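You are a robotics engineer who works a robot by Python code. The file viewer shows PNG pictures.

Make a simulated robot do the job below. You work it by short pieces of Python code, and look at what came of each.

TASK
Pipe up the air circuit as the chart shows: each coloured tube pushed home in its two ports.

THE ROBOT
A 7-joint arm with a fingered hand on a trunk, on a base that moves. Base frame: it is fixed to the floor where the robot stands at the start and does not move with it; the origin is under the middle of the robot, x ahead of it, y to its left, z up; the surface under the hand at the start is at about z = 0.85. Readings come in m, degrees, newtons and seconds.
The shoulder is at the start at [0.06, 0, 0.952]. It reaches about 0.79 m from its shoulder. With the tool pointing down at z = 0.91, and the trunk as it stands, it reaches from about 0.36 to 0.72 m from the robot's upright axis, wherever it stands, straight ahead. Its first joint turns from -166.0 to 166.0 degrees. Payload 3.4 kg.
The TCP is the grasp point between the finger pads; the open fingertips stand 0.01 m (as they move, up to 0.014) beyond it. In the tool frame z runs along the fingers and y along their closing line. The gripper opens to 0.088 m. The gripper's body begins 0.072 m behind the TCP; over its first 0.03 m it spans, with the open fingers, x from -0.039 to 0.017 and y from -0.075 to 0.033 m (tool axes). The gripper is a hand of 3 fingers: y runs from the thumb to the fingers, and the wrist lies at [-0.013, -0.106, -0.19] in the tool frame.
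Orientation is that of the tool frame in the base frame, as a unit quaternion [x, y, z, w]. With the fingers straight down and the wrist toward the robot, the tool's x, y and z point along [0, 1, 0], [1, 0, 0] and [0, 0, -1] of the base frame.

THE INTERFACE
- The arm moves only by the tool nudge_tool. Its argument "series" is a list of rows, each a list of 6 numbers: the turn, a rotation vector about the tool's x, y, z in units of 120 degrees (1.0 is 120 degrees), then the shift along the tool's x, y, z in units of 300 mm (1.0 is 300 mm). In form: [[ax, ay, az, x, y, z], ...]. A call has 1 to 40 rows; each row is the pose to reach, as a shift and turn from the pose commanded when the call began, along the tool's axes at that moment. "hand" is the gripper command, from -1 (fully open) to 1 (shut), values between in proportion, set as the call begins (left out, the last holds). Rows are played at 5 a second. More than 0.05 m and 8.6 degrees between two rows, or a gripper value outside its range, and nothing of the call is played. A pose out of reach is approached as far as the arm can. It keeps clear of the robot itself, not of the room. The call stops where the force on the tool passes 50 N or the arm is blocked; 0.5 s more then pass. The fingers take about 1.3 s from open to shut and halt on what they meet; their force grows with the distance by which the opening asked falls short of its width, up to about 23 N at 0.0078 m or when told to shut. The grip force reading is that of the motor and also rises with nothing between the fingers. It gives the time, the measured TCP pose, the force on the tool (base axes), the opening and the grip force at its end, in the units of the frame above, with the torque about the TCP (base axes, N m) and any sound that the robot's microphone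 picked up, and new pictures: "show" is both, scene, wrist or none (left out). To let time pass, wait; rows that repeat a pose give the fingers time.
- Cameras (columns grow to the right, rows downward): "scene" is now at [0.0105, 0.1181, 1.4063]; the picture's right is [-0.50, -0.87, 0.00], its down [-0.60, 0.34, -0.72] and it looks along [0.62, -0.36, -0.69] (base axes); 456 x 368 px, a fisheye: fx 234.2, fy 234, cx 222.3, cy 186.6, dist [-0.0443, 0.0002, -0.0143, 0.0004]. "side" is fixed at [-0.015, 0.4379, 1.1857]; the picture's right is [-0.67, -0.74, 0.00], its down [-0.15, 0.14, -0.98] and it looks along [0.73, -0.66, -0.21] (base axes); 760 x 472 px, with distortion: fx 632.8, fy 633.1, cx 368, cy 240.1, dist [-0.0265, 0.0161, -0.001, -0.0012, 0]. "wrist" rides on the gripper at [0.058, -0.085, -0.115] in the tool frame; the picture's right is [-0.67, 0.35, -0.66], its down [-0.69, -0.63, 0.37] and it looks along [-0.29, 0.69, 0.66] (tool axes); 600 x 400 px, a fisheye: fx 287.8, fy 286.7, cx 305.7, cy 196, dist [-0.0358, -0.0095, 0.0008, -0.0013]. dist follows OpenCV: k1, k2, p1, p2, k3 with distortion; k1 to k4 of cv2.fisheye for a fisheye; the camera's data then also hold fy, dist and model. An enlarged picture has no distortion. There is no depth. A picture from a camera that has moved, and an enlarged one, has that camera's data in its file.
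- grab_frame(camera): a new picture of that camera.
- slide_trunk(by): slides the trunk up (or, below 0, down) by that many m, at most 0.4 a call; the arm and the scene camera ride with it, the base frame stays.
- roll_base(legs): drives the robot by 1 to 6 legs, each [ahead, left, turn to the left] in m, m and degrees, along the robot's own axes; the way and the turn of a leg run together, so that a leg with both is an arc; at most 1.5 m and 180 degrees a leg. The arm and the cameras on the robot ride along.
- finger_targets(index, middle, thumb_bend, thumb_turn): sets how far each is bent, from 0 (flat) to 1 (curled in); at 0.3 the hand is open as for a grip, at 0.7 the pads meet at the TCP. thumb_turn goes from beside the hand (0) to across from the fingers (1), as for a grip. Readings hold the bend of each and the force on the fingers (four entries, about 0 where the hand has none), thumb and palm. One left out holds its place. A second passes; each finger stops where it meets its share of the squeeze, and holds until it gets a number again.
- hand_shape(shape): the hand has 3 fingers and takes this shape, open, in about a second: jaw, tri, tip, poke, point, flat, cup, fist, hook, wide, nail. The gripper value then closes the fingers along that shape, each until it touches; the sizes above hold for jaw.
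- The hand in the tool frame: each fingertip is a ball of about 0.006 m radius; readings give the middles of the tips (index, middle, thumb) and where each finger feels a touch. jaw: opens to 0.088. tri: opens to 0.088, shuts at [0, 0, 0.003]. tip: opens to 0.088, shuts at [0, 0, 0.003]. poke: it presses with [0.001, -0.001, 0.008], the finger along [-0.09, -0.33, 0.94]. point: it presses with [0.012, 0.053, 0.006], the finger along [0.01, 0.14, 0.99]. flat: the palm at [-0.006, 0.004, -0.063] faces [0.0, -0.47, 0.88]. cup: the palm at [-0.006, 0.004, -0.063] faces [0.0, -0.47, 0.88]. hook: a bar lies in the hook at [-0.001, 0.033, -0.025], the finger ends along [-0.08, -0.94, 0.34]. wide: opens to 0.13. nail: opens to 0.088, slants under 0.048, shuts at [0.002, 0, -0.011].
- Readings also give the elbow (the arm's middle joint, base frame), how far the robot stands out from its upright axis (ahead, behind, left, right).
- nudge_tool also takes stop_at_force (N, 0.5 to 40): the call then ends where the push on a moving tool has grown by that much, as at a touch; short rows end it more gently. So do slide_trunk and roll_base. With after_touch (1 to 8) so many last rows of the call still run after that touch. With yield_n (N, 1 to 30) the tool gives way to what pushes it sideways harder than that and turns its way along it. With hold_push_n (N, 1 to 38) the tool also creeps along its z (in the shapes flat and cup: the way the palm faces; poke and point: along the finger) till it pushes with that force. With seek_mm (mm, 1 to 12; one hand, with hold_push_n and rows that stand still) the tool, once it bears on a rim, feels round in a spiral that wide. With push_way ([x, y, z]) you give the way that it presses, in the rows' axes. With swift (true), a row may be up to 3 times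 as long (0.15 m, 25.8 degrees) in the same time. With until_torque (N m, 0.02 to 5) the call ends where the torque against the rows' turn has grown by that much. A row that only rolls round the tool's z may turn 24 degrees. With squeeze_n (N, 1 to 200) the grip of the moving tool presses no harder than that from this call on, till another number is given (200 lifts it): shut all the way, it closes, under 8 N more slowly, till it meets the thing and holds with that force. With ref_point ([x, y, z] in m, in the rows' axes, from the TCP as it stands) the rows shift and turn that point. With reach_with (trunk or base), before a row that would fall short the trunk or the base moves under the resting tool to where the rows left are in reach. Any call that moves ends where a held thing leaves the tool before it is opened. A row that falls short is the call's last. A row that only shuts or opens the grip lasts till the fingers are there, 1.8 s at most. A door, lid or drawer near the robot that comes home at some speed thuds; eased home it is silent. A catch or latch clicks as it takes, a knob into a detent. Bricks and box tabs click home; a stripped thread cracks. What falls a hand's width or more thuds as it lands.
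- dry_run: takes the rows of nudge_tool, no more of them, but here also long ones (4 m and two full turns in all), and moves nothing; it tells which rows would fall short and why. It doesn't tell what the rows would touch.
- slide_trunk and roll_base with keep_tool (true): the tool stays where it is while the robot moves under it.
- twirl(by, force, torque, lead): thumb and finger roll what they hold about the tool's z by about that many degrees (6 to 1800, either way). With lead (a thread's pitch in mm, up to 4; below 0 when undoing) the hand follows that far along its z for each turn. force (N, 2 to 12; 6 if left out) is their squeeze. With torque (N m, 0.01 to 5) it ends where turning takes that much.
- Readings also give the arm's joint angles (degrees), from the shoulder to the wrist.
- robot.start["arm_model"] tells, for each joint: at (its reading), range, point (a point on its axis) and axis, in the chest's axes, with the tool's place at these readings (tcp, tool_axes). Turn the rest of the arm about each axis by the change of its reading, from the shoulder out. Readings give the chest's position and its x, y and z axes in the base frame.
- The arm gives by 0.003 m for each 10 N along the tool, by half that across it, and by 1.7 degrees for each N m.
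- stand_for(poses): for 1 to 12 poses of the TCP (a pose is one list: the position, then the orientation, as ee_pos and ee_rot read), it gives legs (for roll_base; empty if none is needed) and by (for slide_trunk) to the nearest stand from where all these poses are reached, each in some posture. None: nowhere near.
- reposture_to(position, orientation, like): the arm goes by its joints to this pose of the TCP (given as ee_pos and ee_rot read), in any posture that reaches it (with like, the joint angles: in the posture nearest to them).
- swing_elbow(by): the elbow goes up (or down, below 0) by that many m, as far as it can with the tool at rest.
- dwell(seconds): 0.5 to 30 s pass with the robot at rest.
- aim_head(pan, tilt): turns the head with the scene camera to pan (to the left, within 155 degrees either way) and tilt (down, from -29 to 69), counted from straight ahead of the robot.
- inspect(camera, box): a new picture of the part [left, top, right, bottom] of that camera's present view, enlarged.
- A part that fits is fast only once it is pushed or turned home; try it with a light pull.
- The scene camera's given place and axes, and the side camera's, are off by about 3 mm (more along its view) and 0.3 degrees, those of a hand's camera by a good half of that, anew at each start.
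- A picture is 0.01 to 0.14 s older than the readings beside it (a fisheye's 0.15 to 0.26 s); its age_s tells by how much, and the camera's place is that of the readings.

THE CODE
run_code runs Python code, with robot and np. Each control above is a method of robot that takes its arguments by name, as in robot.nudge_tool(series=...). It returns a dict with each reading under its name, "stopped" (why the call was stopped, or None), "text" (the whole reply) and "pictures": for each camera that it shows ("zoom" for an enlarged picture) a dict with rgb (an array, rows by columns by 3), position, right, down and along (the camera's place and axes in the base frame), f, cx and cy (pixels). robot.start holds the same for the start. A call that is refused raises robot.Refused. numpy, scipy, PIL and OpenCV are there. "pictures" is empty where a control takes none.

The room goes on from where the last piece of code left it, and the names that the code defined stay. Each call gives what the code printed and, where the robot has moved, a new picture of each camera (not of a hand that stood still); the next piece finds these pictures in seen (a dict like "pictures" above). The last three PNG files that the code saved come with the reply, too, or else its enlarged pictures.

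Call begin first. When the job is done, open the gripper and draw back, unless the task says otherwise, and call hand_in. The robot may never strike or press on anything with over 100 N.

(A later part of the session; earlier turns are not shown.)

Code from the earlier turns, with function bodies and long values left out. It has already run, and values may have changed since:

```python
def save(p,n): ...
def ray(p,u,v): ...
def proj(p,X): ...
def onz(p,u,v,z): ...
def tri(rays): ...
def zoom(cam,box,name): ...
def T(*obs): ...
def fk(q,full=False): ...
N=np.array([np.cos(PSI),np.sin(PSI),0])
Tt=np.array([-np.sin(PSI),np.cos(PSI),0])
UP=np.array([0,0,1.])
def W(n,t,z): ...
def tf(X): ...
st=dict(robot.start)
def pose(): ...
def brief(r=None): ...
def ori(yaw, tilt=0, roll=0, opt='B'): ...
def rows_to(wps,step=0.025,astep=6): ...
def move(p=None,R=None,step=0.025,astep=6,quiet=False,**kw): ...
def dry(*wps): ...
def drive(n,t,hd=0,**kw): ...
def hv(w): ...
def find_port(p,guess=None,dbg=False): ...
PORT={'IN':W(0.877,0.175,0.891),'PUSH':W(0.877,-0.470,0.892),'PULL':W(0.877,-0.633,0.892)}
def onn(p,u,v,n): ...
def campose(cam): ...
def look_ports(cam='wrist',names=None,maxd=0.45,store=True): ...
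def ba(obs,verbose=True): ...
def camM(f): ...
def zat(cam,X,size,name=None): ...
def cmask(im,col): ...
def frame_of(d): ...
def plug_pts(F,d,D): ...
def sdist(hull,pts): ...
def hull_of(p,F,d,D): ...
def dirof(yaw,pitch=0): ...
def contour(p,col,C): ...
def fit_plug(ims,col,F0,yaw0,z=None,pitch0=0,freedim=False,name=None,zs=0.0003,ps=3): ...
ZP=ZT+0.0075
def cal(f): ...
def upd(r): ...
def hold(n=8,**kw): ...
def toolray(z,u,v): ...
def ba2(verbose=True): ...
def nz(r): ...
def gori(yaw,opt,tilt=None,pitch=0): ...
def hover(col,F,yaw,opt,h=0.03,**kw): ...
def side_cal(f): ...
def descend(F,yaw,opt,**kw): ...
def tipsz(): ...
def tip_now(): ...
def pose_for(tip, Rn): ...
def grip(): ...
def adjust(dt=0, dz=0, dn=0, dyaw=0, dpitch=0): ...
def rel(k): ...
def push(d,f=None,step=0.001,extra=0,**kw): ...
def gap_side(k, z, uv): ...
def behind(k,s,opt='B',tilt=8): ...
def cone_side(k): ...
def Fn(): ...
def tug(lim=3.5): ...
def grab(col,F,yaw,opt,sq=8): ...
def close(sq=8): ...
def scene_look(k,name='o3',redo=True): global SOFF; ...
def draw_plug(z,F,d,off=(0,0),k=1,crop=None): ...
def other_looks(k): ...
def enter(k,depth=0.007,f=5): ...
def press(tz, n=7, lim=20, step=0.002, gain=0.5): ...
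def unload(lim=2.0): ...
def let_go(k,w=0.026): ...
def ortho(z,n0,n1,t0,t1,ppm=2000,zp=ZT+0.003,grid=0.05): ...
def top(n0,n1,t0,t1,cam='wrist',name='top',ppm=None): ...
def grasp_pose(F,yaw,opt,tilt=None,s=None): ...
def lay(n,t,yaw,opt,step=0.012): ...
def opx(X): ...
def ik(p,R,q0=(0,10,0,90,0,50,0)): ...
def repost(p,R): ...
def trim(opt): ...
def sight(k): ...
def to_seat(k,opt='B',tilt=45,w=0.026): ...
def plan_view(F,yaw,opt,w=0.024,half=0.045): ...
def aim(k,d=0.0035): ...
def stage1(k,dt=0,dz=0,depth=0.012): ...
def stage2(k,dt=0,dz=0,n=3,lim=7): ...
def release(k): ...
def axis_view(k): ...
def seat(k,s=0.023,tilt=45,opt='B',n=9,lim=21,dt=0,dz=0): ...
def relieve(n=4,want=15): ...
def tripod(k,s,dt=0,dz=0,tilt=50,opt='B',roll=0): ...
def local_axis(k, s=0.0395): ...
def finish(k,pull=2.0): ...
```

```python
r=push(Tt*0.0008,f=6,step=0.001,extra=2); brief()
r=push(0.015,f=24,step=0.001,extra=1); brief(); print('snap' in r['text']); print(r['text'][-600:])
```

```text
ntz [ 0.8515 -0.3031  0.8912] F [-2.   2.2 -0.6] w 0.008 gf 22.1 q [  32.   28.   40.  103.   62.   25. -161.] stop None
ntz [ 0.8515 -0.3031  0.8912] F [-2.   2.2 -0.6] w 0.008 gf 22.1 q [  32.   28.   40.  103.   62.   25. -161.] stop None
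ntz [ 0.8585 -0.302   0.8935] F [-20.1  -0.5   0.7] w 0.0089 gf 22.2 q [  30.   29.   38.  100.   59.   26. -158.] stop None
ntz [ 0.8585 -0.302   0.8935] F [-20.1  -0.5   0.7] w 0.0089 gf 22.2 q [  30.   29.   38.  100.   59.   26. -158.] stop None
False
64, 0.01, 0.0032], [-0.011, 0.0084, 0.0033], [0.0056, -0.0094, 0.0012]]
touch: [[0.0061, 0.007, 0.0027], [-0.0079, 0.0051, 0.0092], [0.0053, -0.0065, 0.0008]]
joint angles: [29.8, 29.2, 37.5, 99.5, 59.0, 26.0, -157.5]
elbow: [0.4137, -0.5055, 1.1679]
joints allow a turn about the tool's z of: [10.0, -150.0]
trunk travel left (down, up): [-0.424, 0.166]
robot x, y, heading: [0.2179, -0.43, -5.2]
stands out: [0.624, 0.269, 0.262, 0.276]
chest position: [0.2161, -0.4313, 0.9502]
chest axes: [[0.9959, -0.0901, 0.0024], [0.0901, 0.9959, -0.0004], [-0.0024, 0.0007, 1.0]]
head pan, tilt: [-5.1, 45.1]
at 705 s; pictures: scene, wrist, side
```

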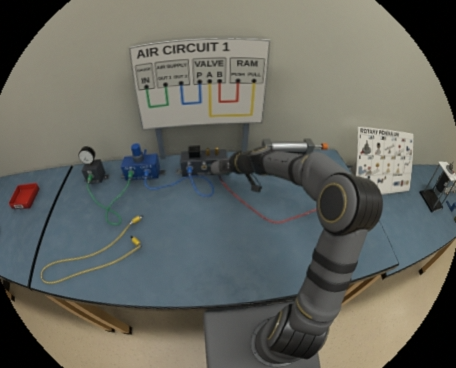

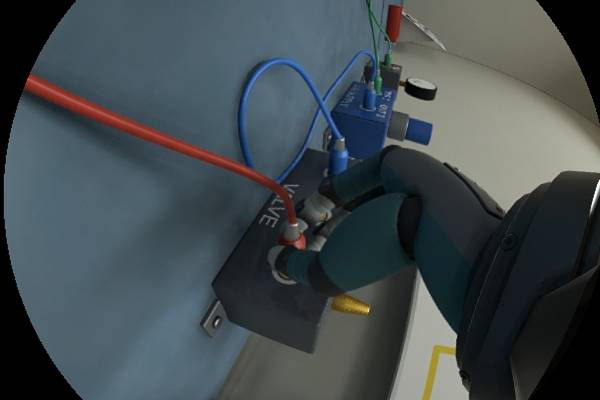

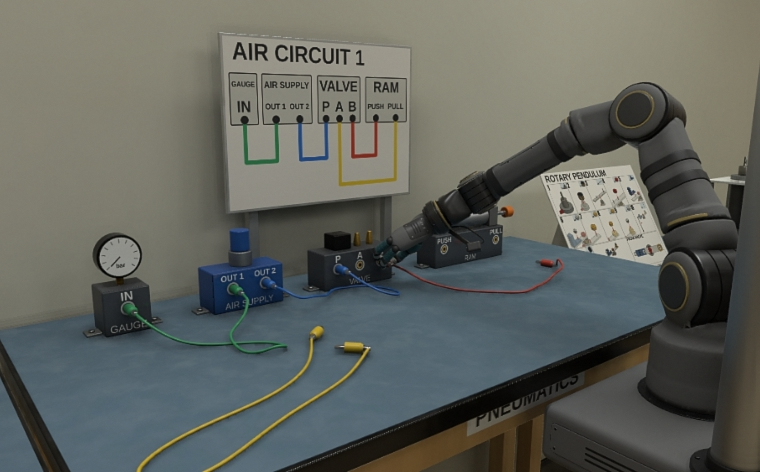

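```python
grip(); local_axis('B',0.041)
```

```text
w 0.0089 tips [[0.0064, 0.01, 0.0032], [-0.011, 0.0084, 0.0033], [0.0056, -0.0094, 0.0012]] touch [[0.0061, 0.007, 0.0027], [-0.0079, 0.0051, 0.0092], [0.0053, -0.0065, 0.0008]] ff [11.1, 11.2, 0.0, 0.1, 21.8, 0.0]
 wrist px per mm t [ 3.4 -5.8] z [7.9 2.4] n [0.  5.8] axis px [311. 195.]
 side px per mm t [-6.2  1.2] z [ 0.1 -7.8] n [-5.1 -1.6] axis px [480. 246.]
at 705 s; pictures: g1.png, g2.png
```

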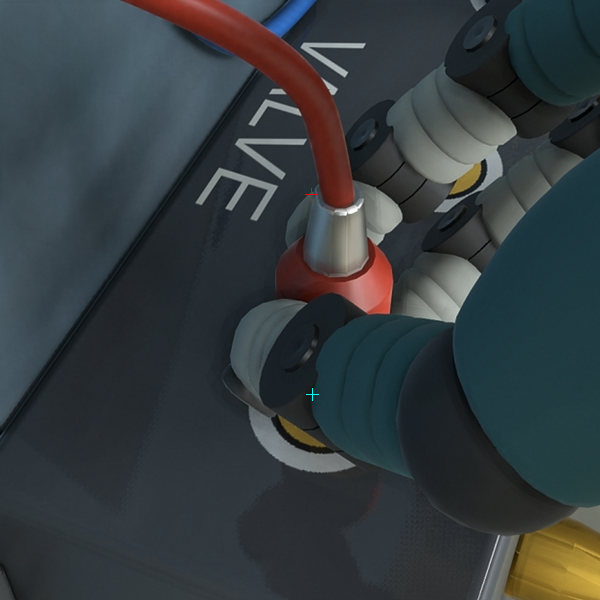

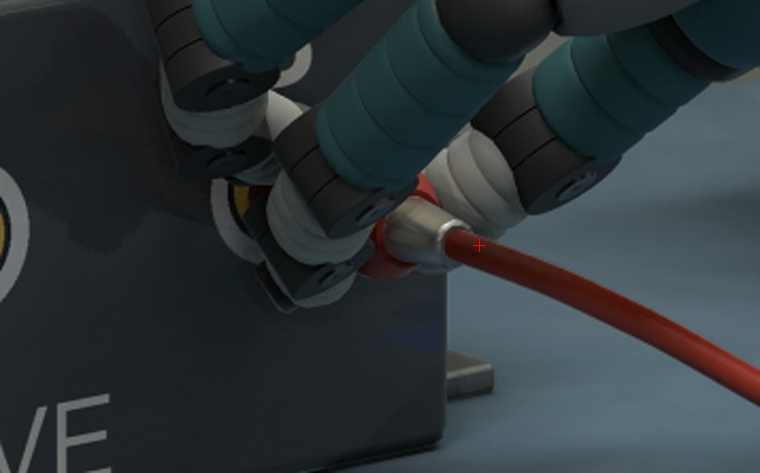

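```python
r=push(-Tt*0.0025-UP*0.0008+N*0.001,f=8,step=0.0007,extra=2); print('snap' in r['text']); grip(); local_axis('B',0.037)
```

```text
ntz [ 0.8604 -0.3021  0.8935] F [-20.2   3.    0.9] w 0.009 gf 21.7 q [  30.   30.   38.   99.   59.   26. -158.] stop None
False
 w 0.009 tips [[0.0064, 0.01, 0.0032], [-0.011, 0.0084, 0.0033], [0.0062, -0.0099, 0.0006]] touch [[0.0064, 0.006, 0.0018], [-0.0087, 0.0072, 0.0097], [0.0054, -0.0059, 0.001]] ff [11.5, 13.4, 0.1, 0.1, 21.4, 0.1]
 wrist px per mm t [ 3.3 -5.7] z [7.8 2.4] n [0.  5.7] axis px [312. 218.]
 side px per mm t [-6.2  1.2] z [ 0.1 -7.8] n [-5.1 -1.6] axis px [459. 239.]
at 706 s; pictures: scene, wrist, side, g1.png, g2.png
```

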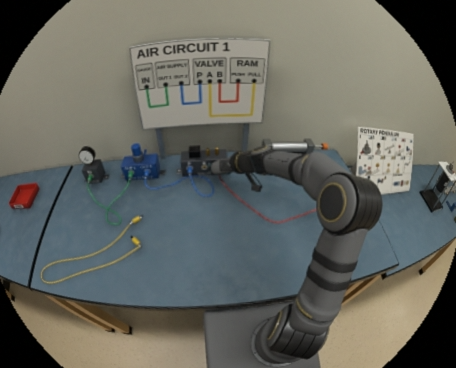

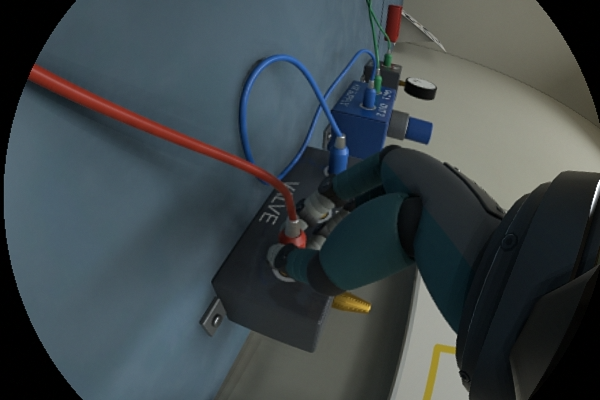

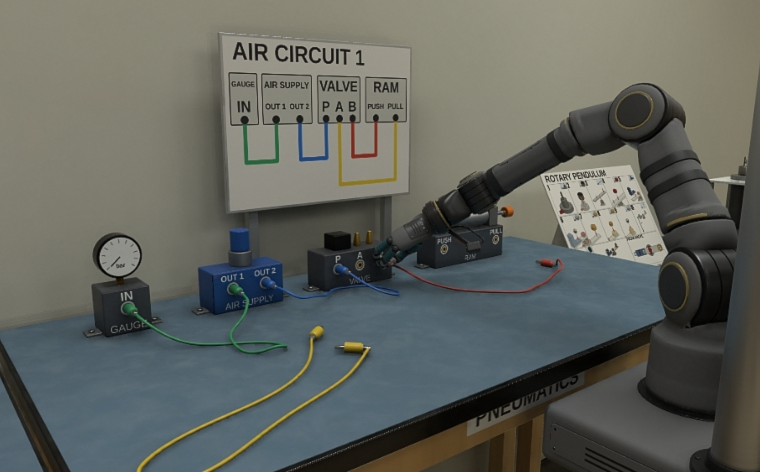

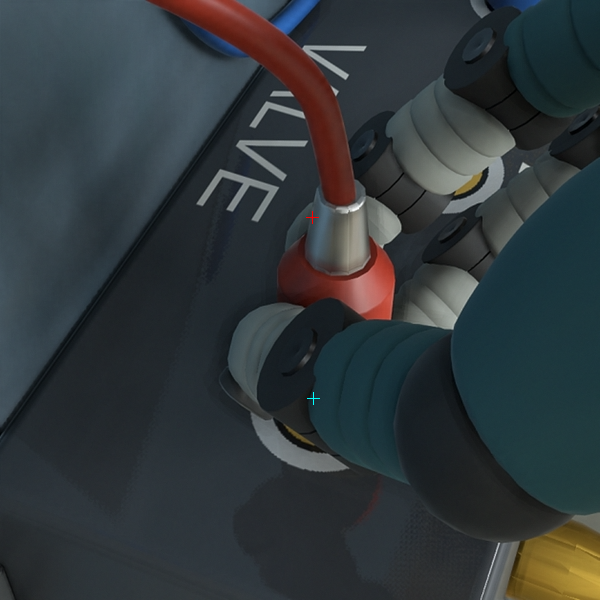

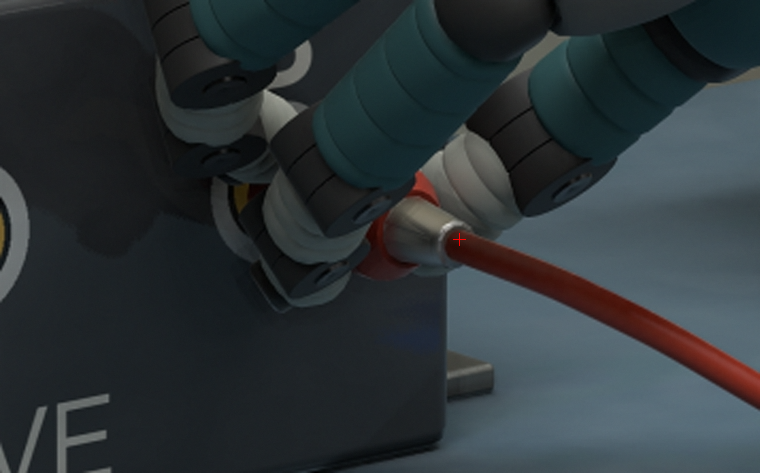

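```python
for i in range(6):
    f=Fn()
    print('Fn',f)
    break
r=push(-N*0.006,f=30,step=0.001,extra=1); grip()
r=hold(6,hand=hv(0.026)); brief()
local_axis('B',0.039)
```

```text
Fn -20.228730932944664
ntz [ 0.8599 -0.3037  0.8914] F [-6.3  4.2  3.7] w 0.008 gf 21.9 q [  31.   29.   38.  100.   60.   26. -159.] stop None
 w 0.008 tips [[0.0068, 0.0109, 0.0041], [-0.0101, 0.0083, 0.0042], [0.005, -0.0096, 0.0011]] touch [[0.0058, 0.0081, 0.0031], [-0.0069, 0.0084, 0.0088], [0.004, -0.0061, 0.0014]] ff [12.4, 15.8, 0.1, 0.1, 20.2, 0.0]
ntz [ 0.8603 -0.3039  0.8911] F [-0.2 -0.4  0.1] w 0.0279 gf 0.1 q [  31.   29.   38.  100.   60.   26. -159.] stop None
 tips [[0.0069, 0.0188, 0.0032], [-0.0072, 0.0198, 0.0036], [0.0004, -0.0192, 0.0023]] touch None ff [0.1, 0.1, 0.0, 0.0, 0.1, 0.0]
ntz [ 0.8603 -0.3039  0.8911] F [-0.2 -0.4  0.1] w 0.0279 gf 0.1 q [  31.   29.   38.  100.   60.   26. -159.] stop None
 wrist px per mm t [ 3.2 -5.8] z [7.9 2.5] n [-0.1  5.8] axis px [310. 208.]
 side px per mm t [-6.2  1.2] z [ 0.1 -7.8] n [-5.1 -1.6] axis px [470. 243.]
at 711 s; pictures: scene, wrist, side, g1.png, g2.png
```

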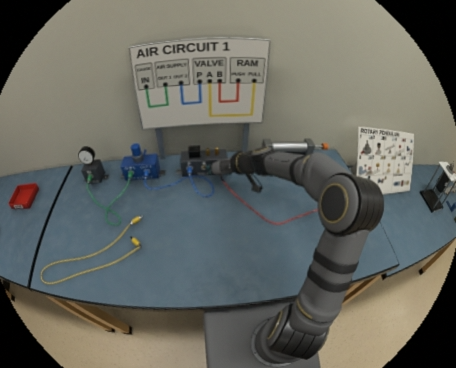

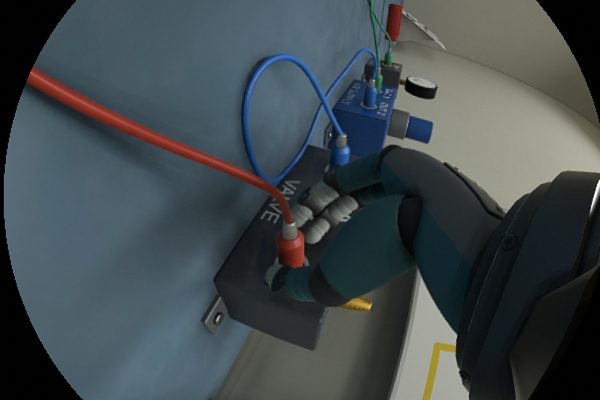

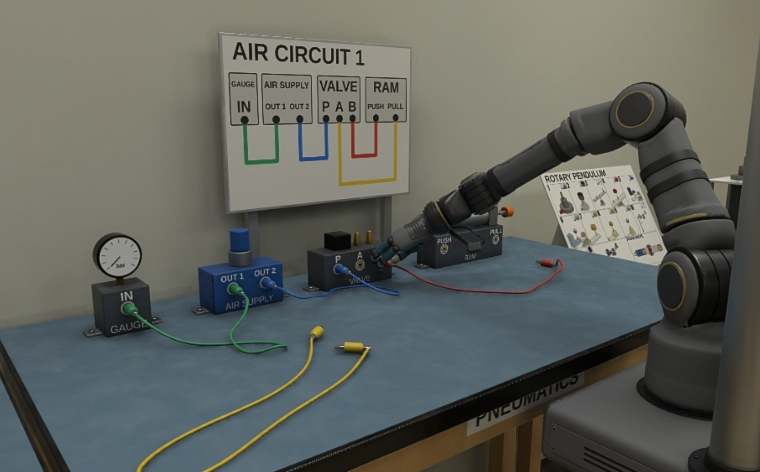

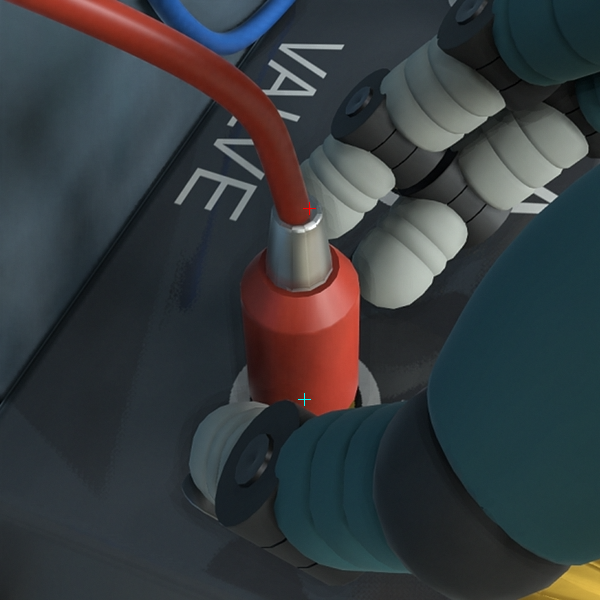

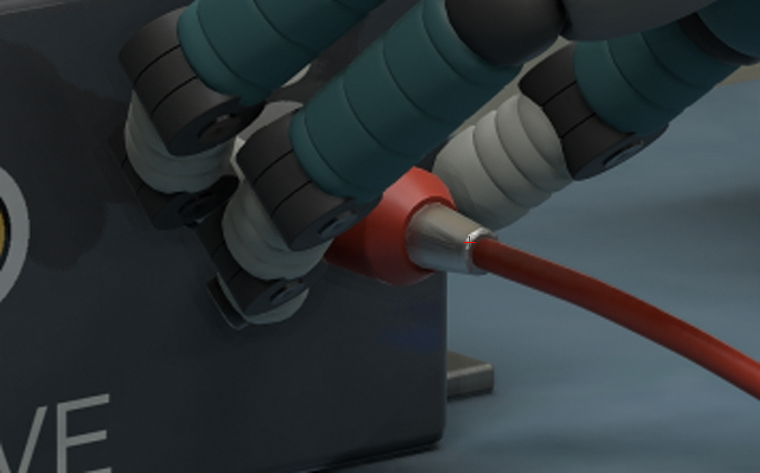

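```python
tripod('B',0.0255,-0.5,0.7,tilt=48,opt='B')
r=hold(8,hand=1,squeeze_n=22); grip()
local_axis('B',0.041)
```

```text
ntz [ 0.8509 -0.3054  0.8917] F [0.3 0.1 0.4] w 0.0279 gf 0.0 q [  32.   27.   39.  103.   61.   26. -160.] stop None
ntz [ 0.851  -0.3029  0.8915] F [-0.3 -0.  -1.1] w 0.0279 gf 0.1 q [  33.   28.   41.  103.   63.   25. -162.] stop None
ntz [ 0.8513 -0.3031  0.892 ] F [-0.9  1.5  1.4] w 0.0065 gf 21.8 q [  33.   28.   41.  103.   63.   25. -162.] stop None
 tips [[0.0084, 0.0072, 0.0032], [-0.0053, 0.0088, 0.0034], [0.0002, -0.0106, 0.0014]] touch [[0.0062, 0.0044, 0.0023], [-0.0034, 0.0065, 0.0052], [0.0009, -0.0075, 0.0019]] ff [8.7, 14.8, 0.1, 0.0, 20.5, 0.0]
 w 0.0065 tips [[0.0084, 0.0072, 0.0032], [-0.0053, 0.0088, 0.0034], [0.0002, -0.0106, 0.0014]] touch [[0.0062, 0.0044, 0.0023], [-0.0034, 0.0065, 0.0052], [0.0009, -0.0075, 0.0019]] ff [8.7, 14.8, 0.1, 0.0, 20.5, 0.0]
 wrist px per mm t [ 3.2 -6. ] z [7.9 2.5] n [-0.1  5.5] axis px [312. 199.]
 side px per mm t [-6.2  1.2] z [ 0.1 -7.8] n [-5.1 -1.6] axis px [480. 246.]
at 718 s; pictures: scene, wrist, side, g1.png, g2.png
```

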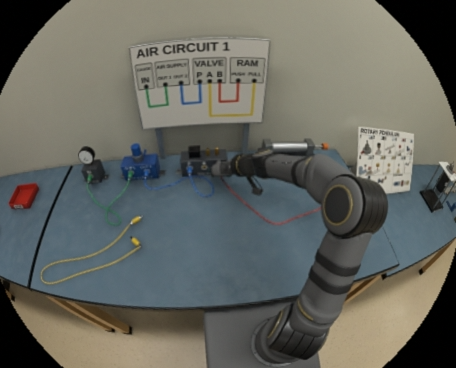

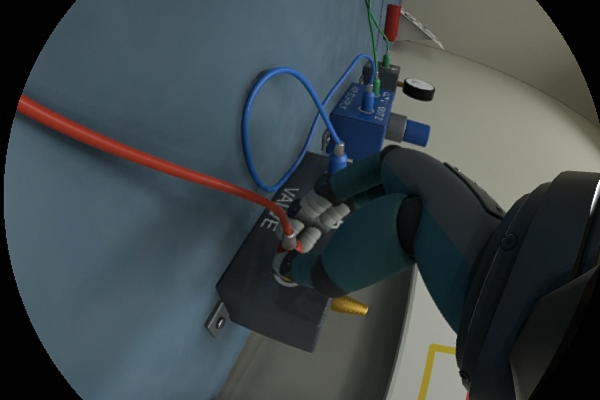

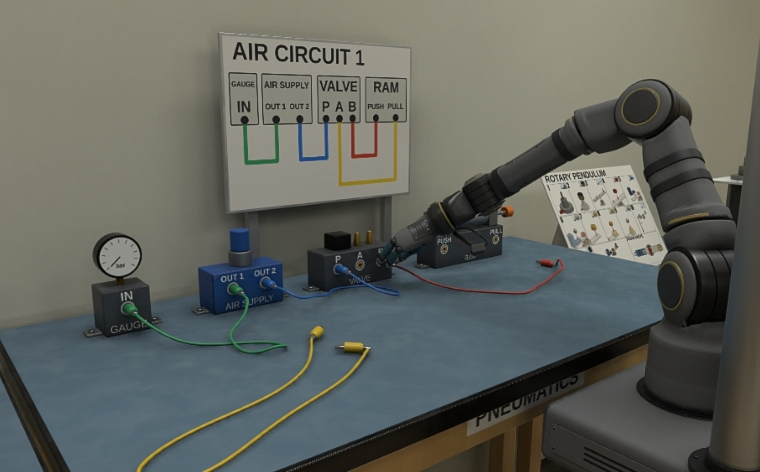

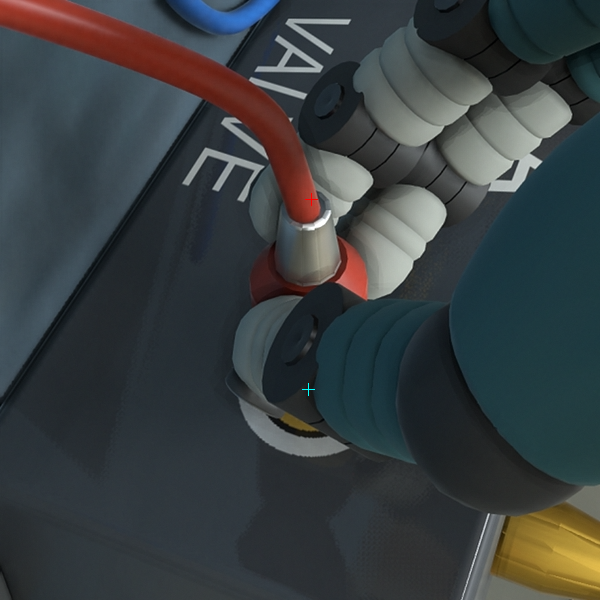

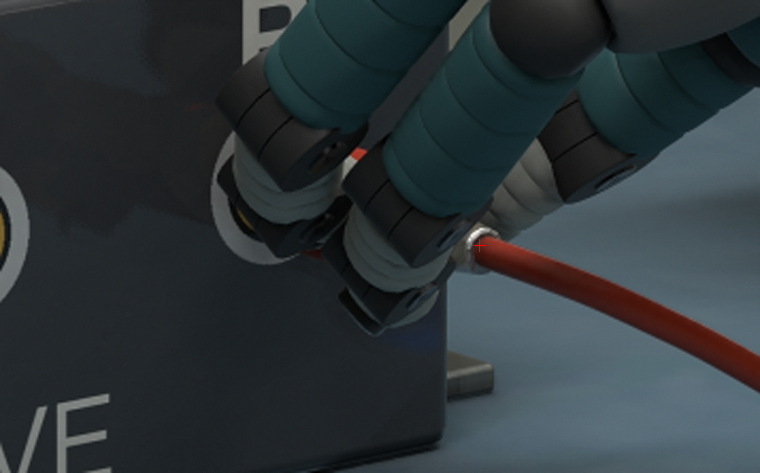

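```python
r=push(N*0.015-Tt*0.0012-UP*0.001,f=24,step=0.001,extra=1); print('snap' in r['text']); grip(); local_axis('B',0.036)
```

```text
>> heard: snap
ntz [ 0.8572 -0.3041  0.8917] F [-22.7  -0.1   0.1] w 0.0082 gf 22.5 q [  31.   29.   39.  100.   60.   26. -159.] stop None
True
 w 0.0082 tips [[0.0081, 0.0072, 0.0032], [-0.0101, 0.009, 0.0032], [0.0017, -0.0095, 0.0021]] touch [[0.0058, 0.0063, 0.0021], [-0.0069, 0.008, 0.0073], [0.0018, -0.0075, 0.0019]] ff [14.9, 10.8, 0.0, 0.1, 21.5, 0.0]
 wrist px per mm t [ 3.2 -5.8] z [7.8 2.4] n [-0.1  5.6] axis px [309. 225.]
 side px per mm t [-6.2  1.2] z [ 0.1 -7.8] n [-5.1 -1.6] axis px [454. 238.]
at 721 s; pictures: scene, wrist, side, g1.png, g2.png
```

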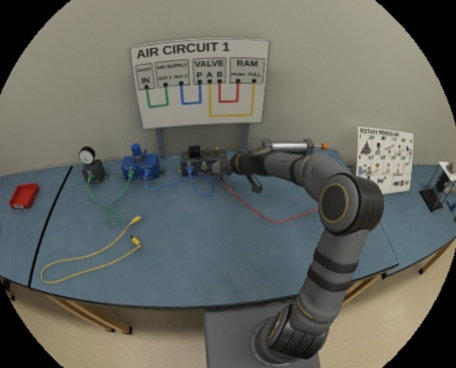

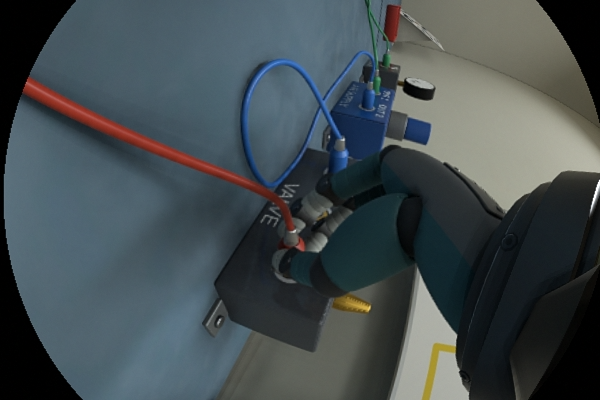

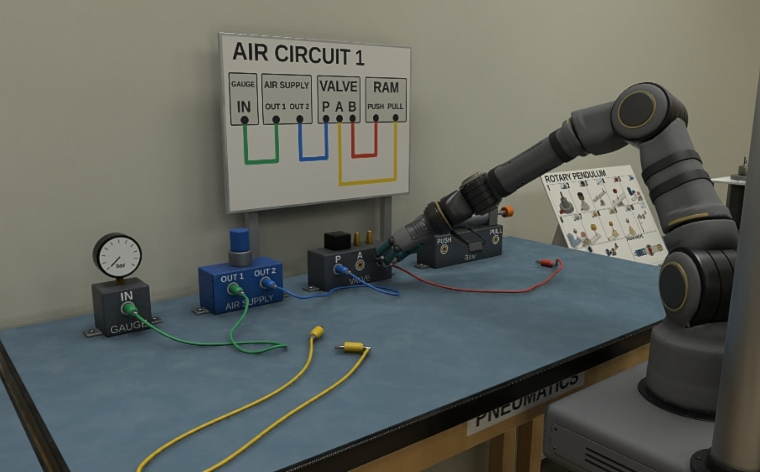

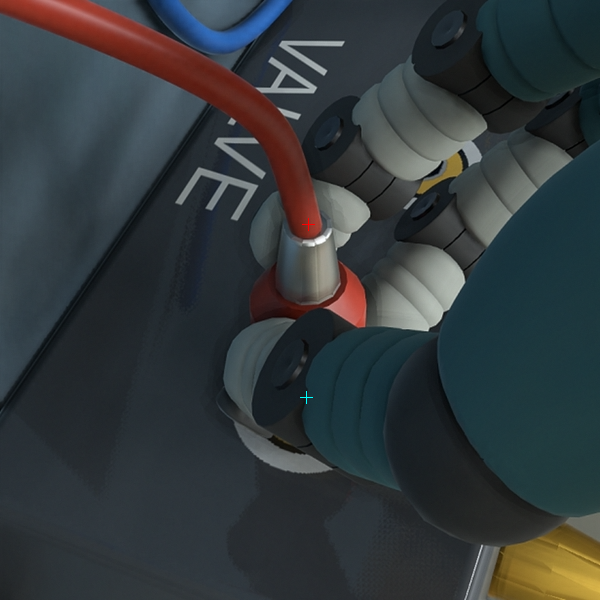

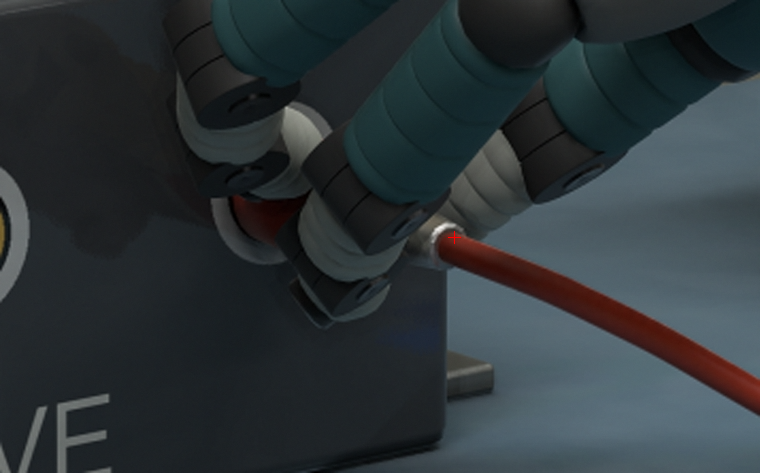

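```python
finish('B',1.5)
```

```text
ntz [ 0.8569 -0.3034  0.892 ] F [-9.5  0.7  2.3] w 0.0079 gf 21.4 q [  32.   29.   40.  101.   61.   25. -160.] stop None
ntz [ 0.8546 -0.3045  0.8914] F [-3.3  1.4  1.4] w 0.0079 gf 22.1 q [  33.   29.   40.  102.   62.   25. -161.] stop None
ntz [ 0.8541 -0.3047  0.8909] F [-2.   2.4  1.2] w 0.0079 gf 22.1 q [  33.   29.   40.  102.   62.   25. -161.] stop None
ntz [ 0.8543 -0.3046  0.8915] F [1.3 2.3 2.4] w 0.0074 gf 22.2 q [  33.   28.   40.  102.   62.   25. -162.] stop None
ntz [ 0.8541 -0.3047  0.8915] F [2.5 2.5 1.7] w 0.0074 gf 22.6 q [  33.   28.   40.  102.   62.   25. -162.] stop None
pull held 2.5
ntz [ 0.8536 -0.3053  0.892 ] F [-1.4  0.2 -0.1] w 0.025 gf 0.1 q [  33.   28.   40.  102.   62.   25. -161.] stop None
 tips [[0.0069, 0.0187, 0.003], [-0.0066, 0.0194, 0.0036], [-0.0006, -0.0202, 0.0021]] touch None ff [0.0, 0.1, 0.1, 0.1, 0.1, 0.1]
ntz [ 0.8381 -0.3044  0.9376] F [-0.4 -1.3  0.3] w 0.025 gf 0.0 q [  34.   19.   40.  104.   60.   30. -153.] stop None
at 730 s; pictures: scene, wrist, side, g2.png, g1.png
```

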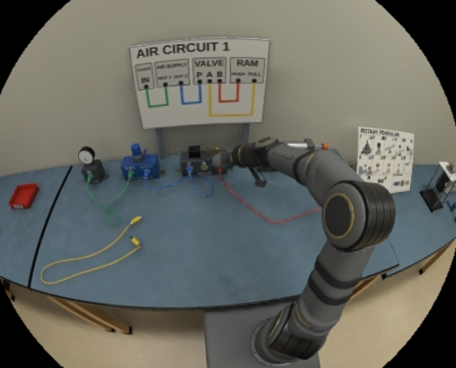

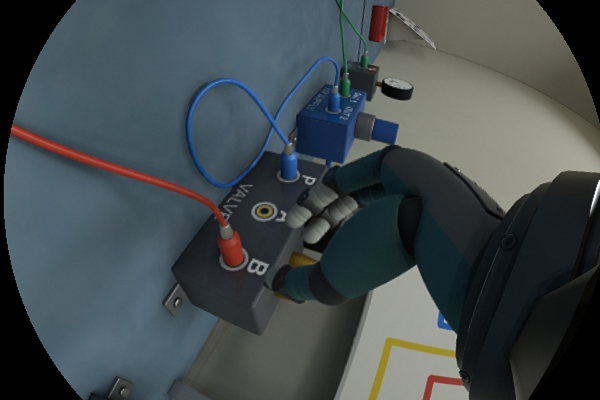

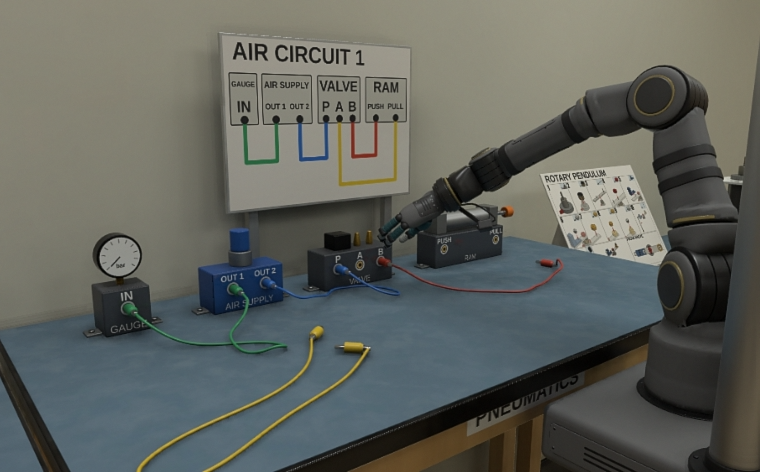

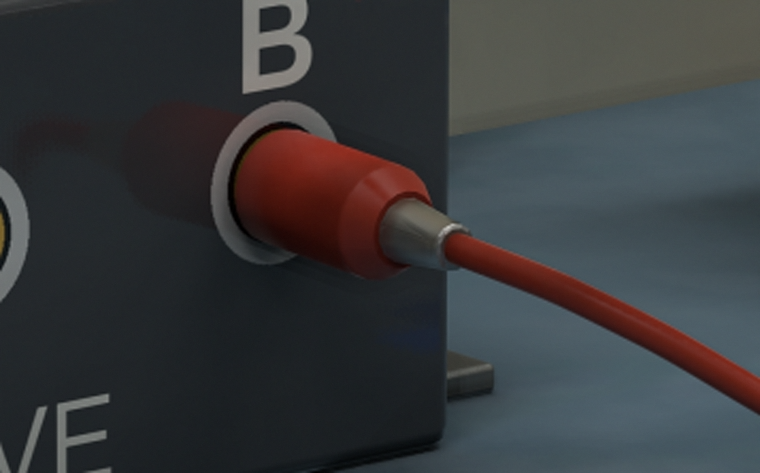

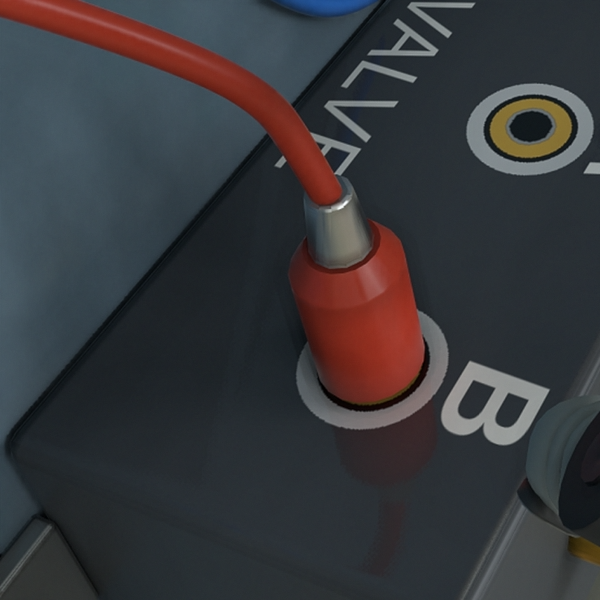

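```python
upd(robot.hand_shape(shape='jaw'))
p,R=pose()
move(W(0.76,-0.36,1.02),R)
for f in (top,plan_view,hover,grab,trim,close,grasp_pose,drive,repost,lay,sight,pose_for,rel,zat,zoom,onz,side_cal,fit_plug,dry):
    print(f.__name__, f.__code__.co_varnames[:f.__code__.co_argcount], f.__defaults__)
z=zat('side',W(0.75,-0.68,ZP),0.2,'a1') if False else None
zoom('side',[510,235,590,285],'a1')
```

```text
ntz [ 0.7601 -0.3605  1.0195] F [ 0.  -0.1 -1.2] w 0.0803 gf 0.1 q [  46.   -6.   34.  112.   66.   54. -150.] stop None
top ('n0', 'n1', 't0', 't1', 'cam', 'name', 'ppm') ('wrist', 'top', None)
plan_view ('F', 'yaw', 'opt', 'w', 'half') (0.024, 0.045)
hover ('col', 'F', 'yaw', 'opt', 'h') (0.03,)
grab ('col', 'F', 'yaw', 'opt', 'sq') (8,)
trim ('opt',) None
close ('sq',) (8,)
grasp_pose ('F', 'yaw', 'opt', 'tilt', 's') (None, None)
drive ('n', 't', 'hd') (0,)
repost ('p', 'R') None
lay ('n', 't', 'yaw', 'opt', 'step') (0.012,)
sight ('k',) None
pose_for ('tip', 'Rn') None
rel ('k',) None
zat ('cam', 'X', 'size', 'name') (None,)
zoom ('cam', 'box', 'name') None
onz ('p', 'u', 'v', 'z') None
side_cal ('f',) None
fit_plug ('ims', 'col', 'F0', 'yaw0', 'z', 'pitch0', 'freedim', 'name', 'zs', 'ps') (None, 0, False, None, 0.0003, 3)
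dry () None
at 734 s; pictures: scene, wrist, side, a1.png
```

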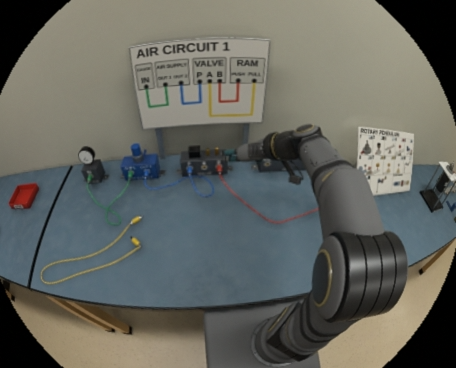

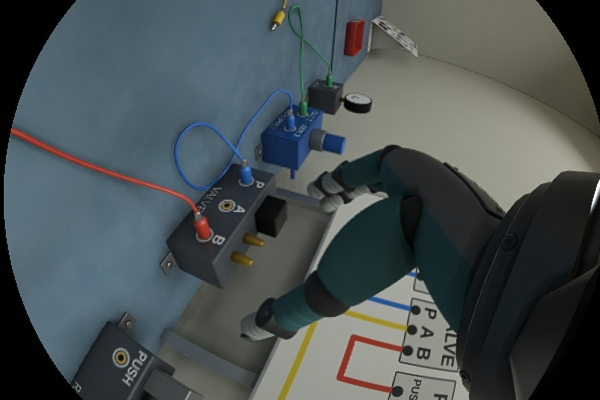

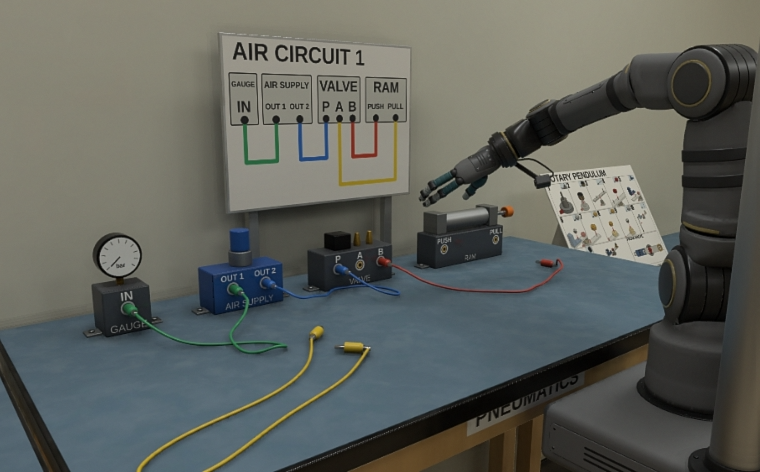

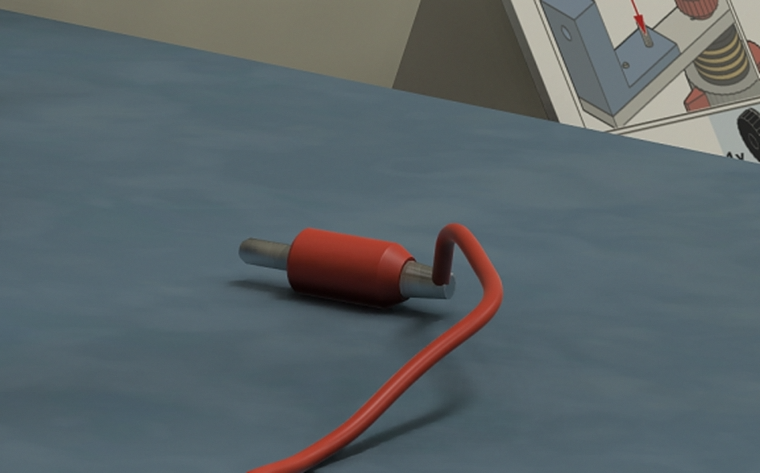

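```python
z=zoom('side',[510,235,590,285],'a1')
print(type(z), z.keys() if isinstance(z,dict) else None)
try:
    zc=side_cal(z)
except Exception as e:
    print('err',e); zc=z
for nm,(u,v) in dict(tip=(245,250),front=(297,260),cone=(450,287)).items():
    X=onz(zc,u,v,ZP); print(nm,np.round(tf(X),4))
print(st.keys())
```

```text
<class 'dict'> dict_keys(['position', 'right', 'down', 'along', 'f', 'cx', 'cy', 'age_s', 'rgb'])
tip [ 0.7749 -0.6459  0.857 ]
front [ 0.7618 -0.6477  0.857 ]
cone [ 0.7258 -0.6547  0.857 ]
dict_keys(['stopped', 'text', 'time', 'ee_pos', 'ee_rot', 'contact_force', 'moment', 'grip_width', 'grip_force', 'shape', 'bend', 'finger forces', 'fingertips', 'joint angles', 'elbow', 'trunk travel left (down, up)', 'robot x, y, heading', 'stands out', 'chest position', 'chest axes', 'head pan, tilt', 'pictures', 'arm_model', "joints allow a turn about the tool's z of", 'touch', 'stopped in row 10', 'sound', 'mean force', 'stopped in row 4', 'stopped in row 12', 'heard', 'stopped in row 11', 'stopped in row 7', 'stopped in row 6', 'out of reach, approached as far as the arm can'])
at 736 s; pictures: a1.png
```

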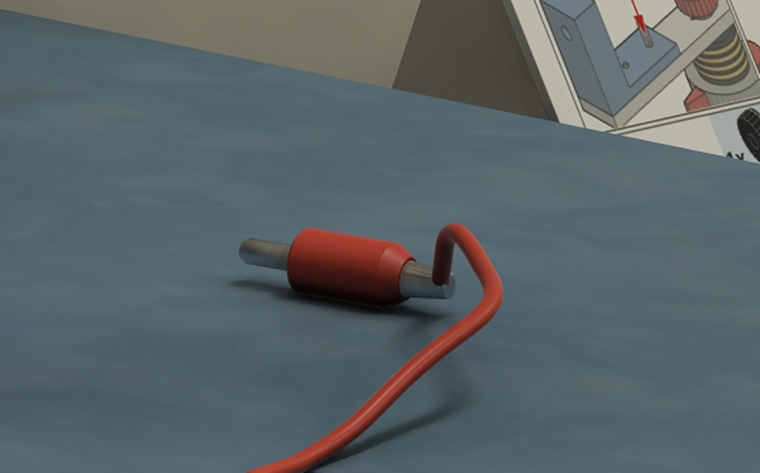

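```python
F=W(0.7618,-0.6477,ZP); yaw=10
pg,Rg=grasp_pose(F,yaw,'A')
print(np.round(tf(pg),3), np.round(Rg,2))
Rmid=gori(-90,'B'); print(np.round(Rmid,2)); print(np.round(gori(90,'A'),2)); print(np.round(gori(0,'B'),2))
pm=W(0.72,-0.45,1.02)
dry((pm,gori(0,'B')),(pm,gori(-90,'B')),(pm,gori(10,'A')),(pg+UP*0.07,Rg),(pg,Rg))
```

```text
[ 0.752 -0.65   0.861] [[ 0.99  0.09  0.11]
 [ 0.09 -0.99 -0.04]
 [ 0.1   0.05 -0.99]]
[[ 0.09  0.99  0.04]
 [ 0.99 -0.09 -0.11]
 [-0.1   0.05 -0.99]]
[[ 0.08  0.99  0.06]
 [ 0.99 -0.09  0.1 ]
 [ 0.1   0.05 -0.99]]
[[-0.99  0.09  0.11]
 [ 0.09  0.99  0.04]
 [-0.1   0.05 -0.99]]
at 738 s; pictures: scene, wrist, side
```

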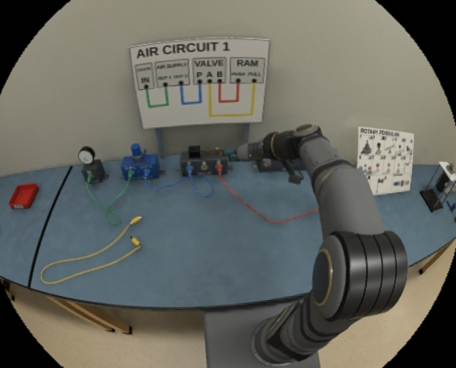

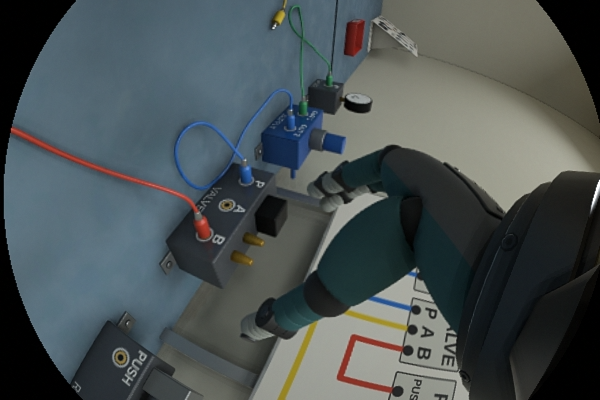

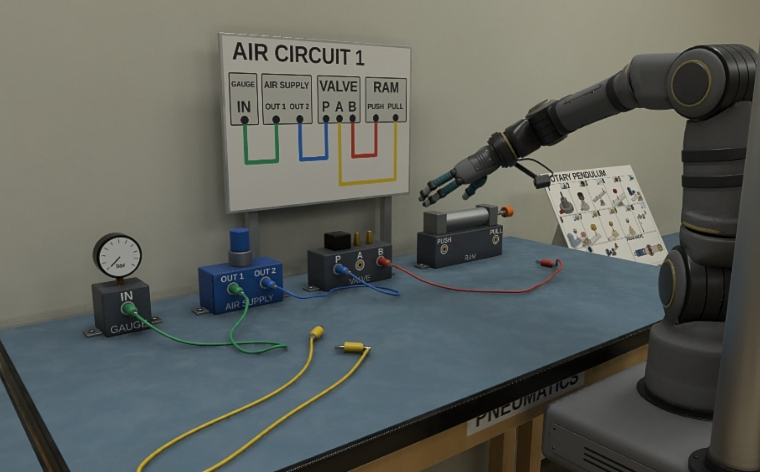

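```python
print(dry((pm,gori(0,'B')),(pm,gori(-90,'B')),(pm,gori(10,'A')),(pg+UP*0.07,Rg),(pg,Rg)))
pP=PORT['PUSH']
print(dry((pm,gori(0,'B')),(pm,gori(-90,'B')),(pm,gori(10,'A')),(pg+UP*0.07,Rg),(pP-N*0.06,gori(0,'A')),(pP-N*0.012,gori(0,'A')),(pP-N*0.012,ori(0,48,0,'A'))))
```

```text
every row is in reach
fingertips at the last pose, as now bent (base frame): [[0.704, -0.761, 0.863], [0.691, -0.763, 0.86], [0.69, -0.663, 0.858]]
every row is in reach
fingertips at the last pose, as now bent (base frame): [[0.825, -0.596, 0.892], [0.816, -0.596, 0.881], [0.829, -0.497, 0.889]]
at 740 s; pictures: scene, wrist, side
```

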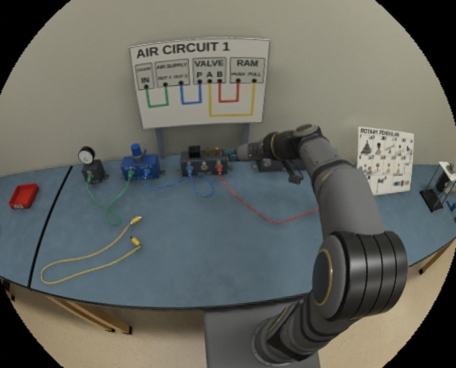

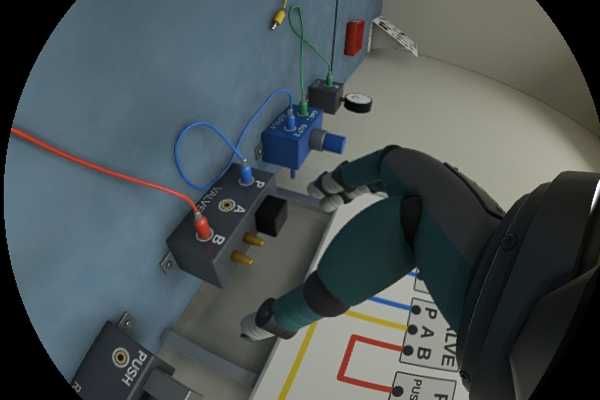

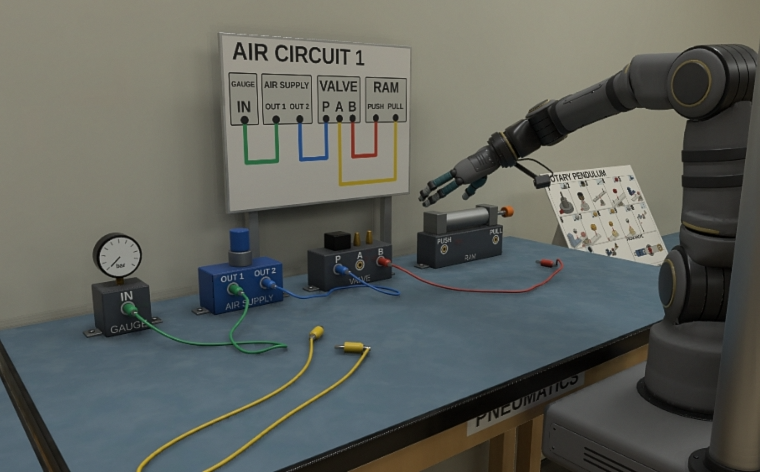

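```python
move(pm,gori(0,'B'),hand=hv(0.029))
move(pm,gori(-90,'B'))
move(pm,gori(10,'A'))
move(pg+UP*0.07,Rg)
F,yaw=hover('red',F,yaw,'A')
```

```text
ntz [ 0.7205 -0.4501  1.0219] F [-0.2 -0.5  0.7] w 0.0306 gf 0.1 q [  43.   21.   30.   74.   30.   93. -106.] stop None
ntz [ 0.7189 -0.451   1.0191] F [ 0.6 -0.4 -0.3] w 0.0306 gf 0.1 q [ 55. -16.  40. 110.  20.  44. -23.] stop None
ntz [ 0.7223 -0.4478  1.0195] F [-0.   0.4  0.8] w 0.0306 gf 0.0 q [100. -46.  76.  94.  14.  71.  61.] stop None
ntz [ 0.7486 -0.6507  0.932 ] F [1.2 0.4 0.3] w 0.0305 gf 0.1 q [141. -41. 100.  95.  18.  45.  46.] stop None
ntz [ 0.7517 -0.6493  0.891 ] F [0.1 0.1 0. ] w 0.0305 gf 0.1 q [143. -44. 104.  99.  20.  39.  46.] stop None
F [ 0.7635 -0.6467  0.8569] yaw 10.7 pitch 0.0 cost 5.7
at 756 s; pictures: scene, wrist, side, hv.png
```

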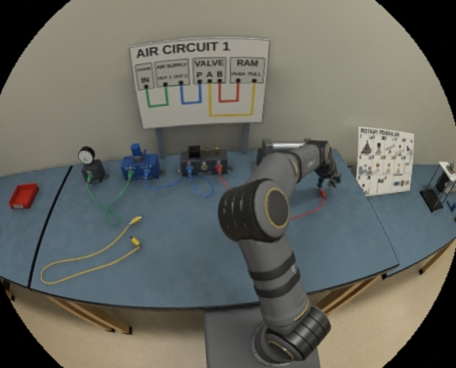

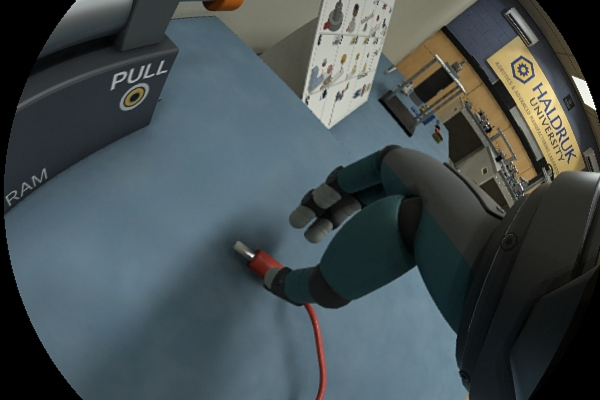

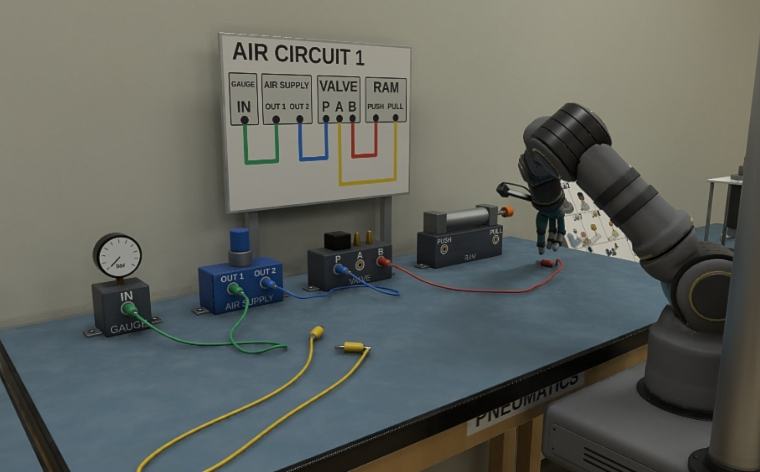

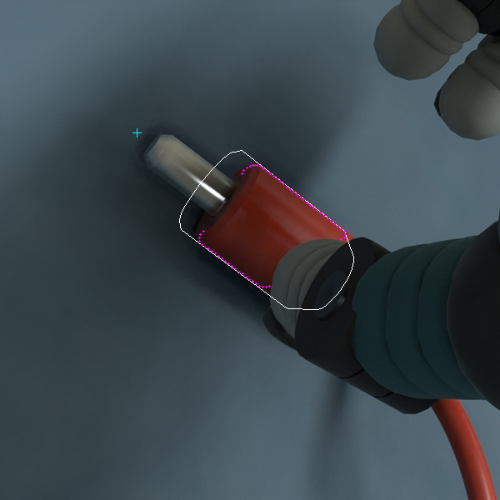

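```python
from scipy.spatial.transform import Rotation as Ro
move(W(0.74,-0.62,1.02),Rg)
ptgt=W(0.76,-0.60,1.03)
try:
    r=robot.reposture_to(position=list(ptgt),orientation=list(Ro.from_matrix(Rg).as_quat()),like=[-15,30,-20,80,-10,70,60]); upd(r); brief()
except Exception as e: print(e)
```

```text
ntz [ 0.7407 -0.6212  1.0199] F [ 0.  -0.5  1.3] w 0.0305 gf 0.0 q [133. -36.  90.  87.  14.  58.  46.] stop None
ntz [ 0.7597 -0.5994  1.0302] F [ 0.1  0.7 -0.2] w 0.0305 gf 0.0 q [-14.  14. -31.  81. -29.  66.  74.] stop None
at 762 s; pictures: scene, wrist, side
```

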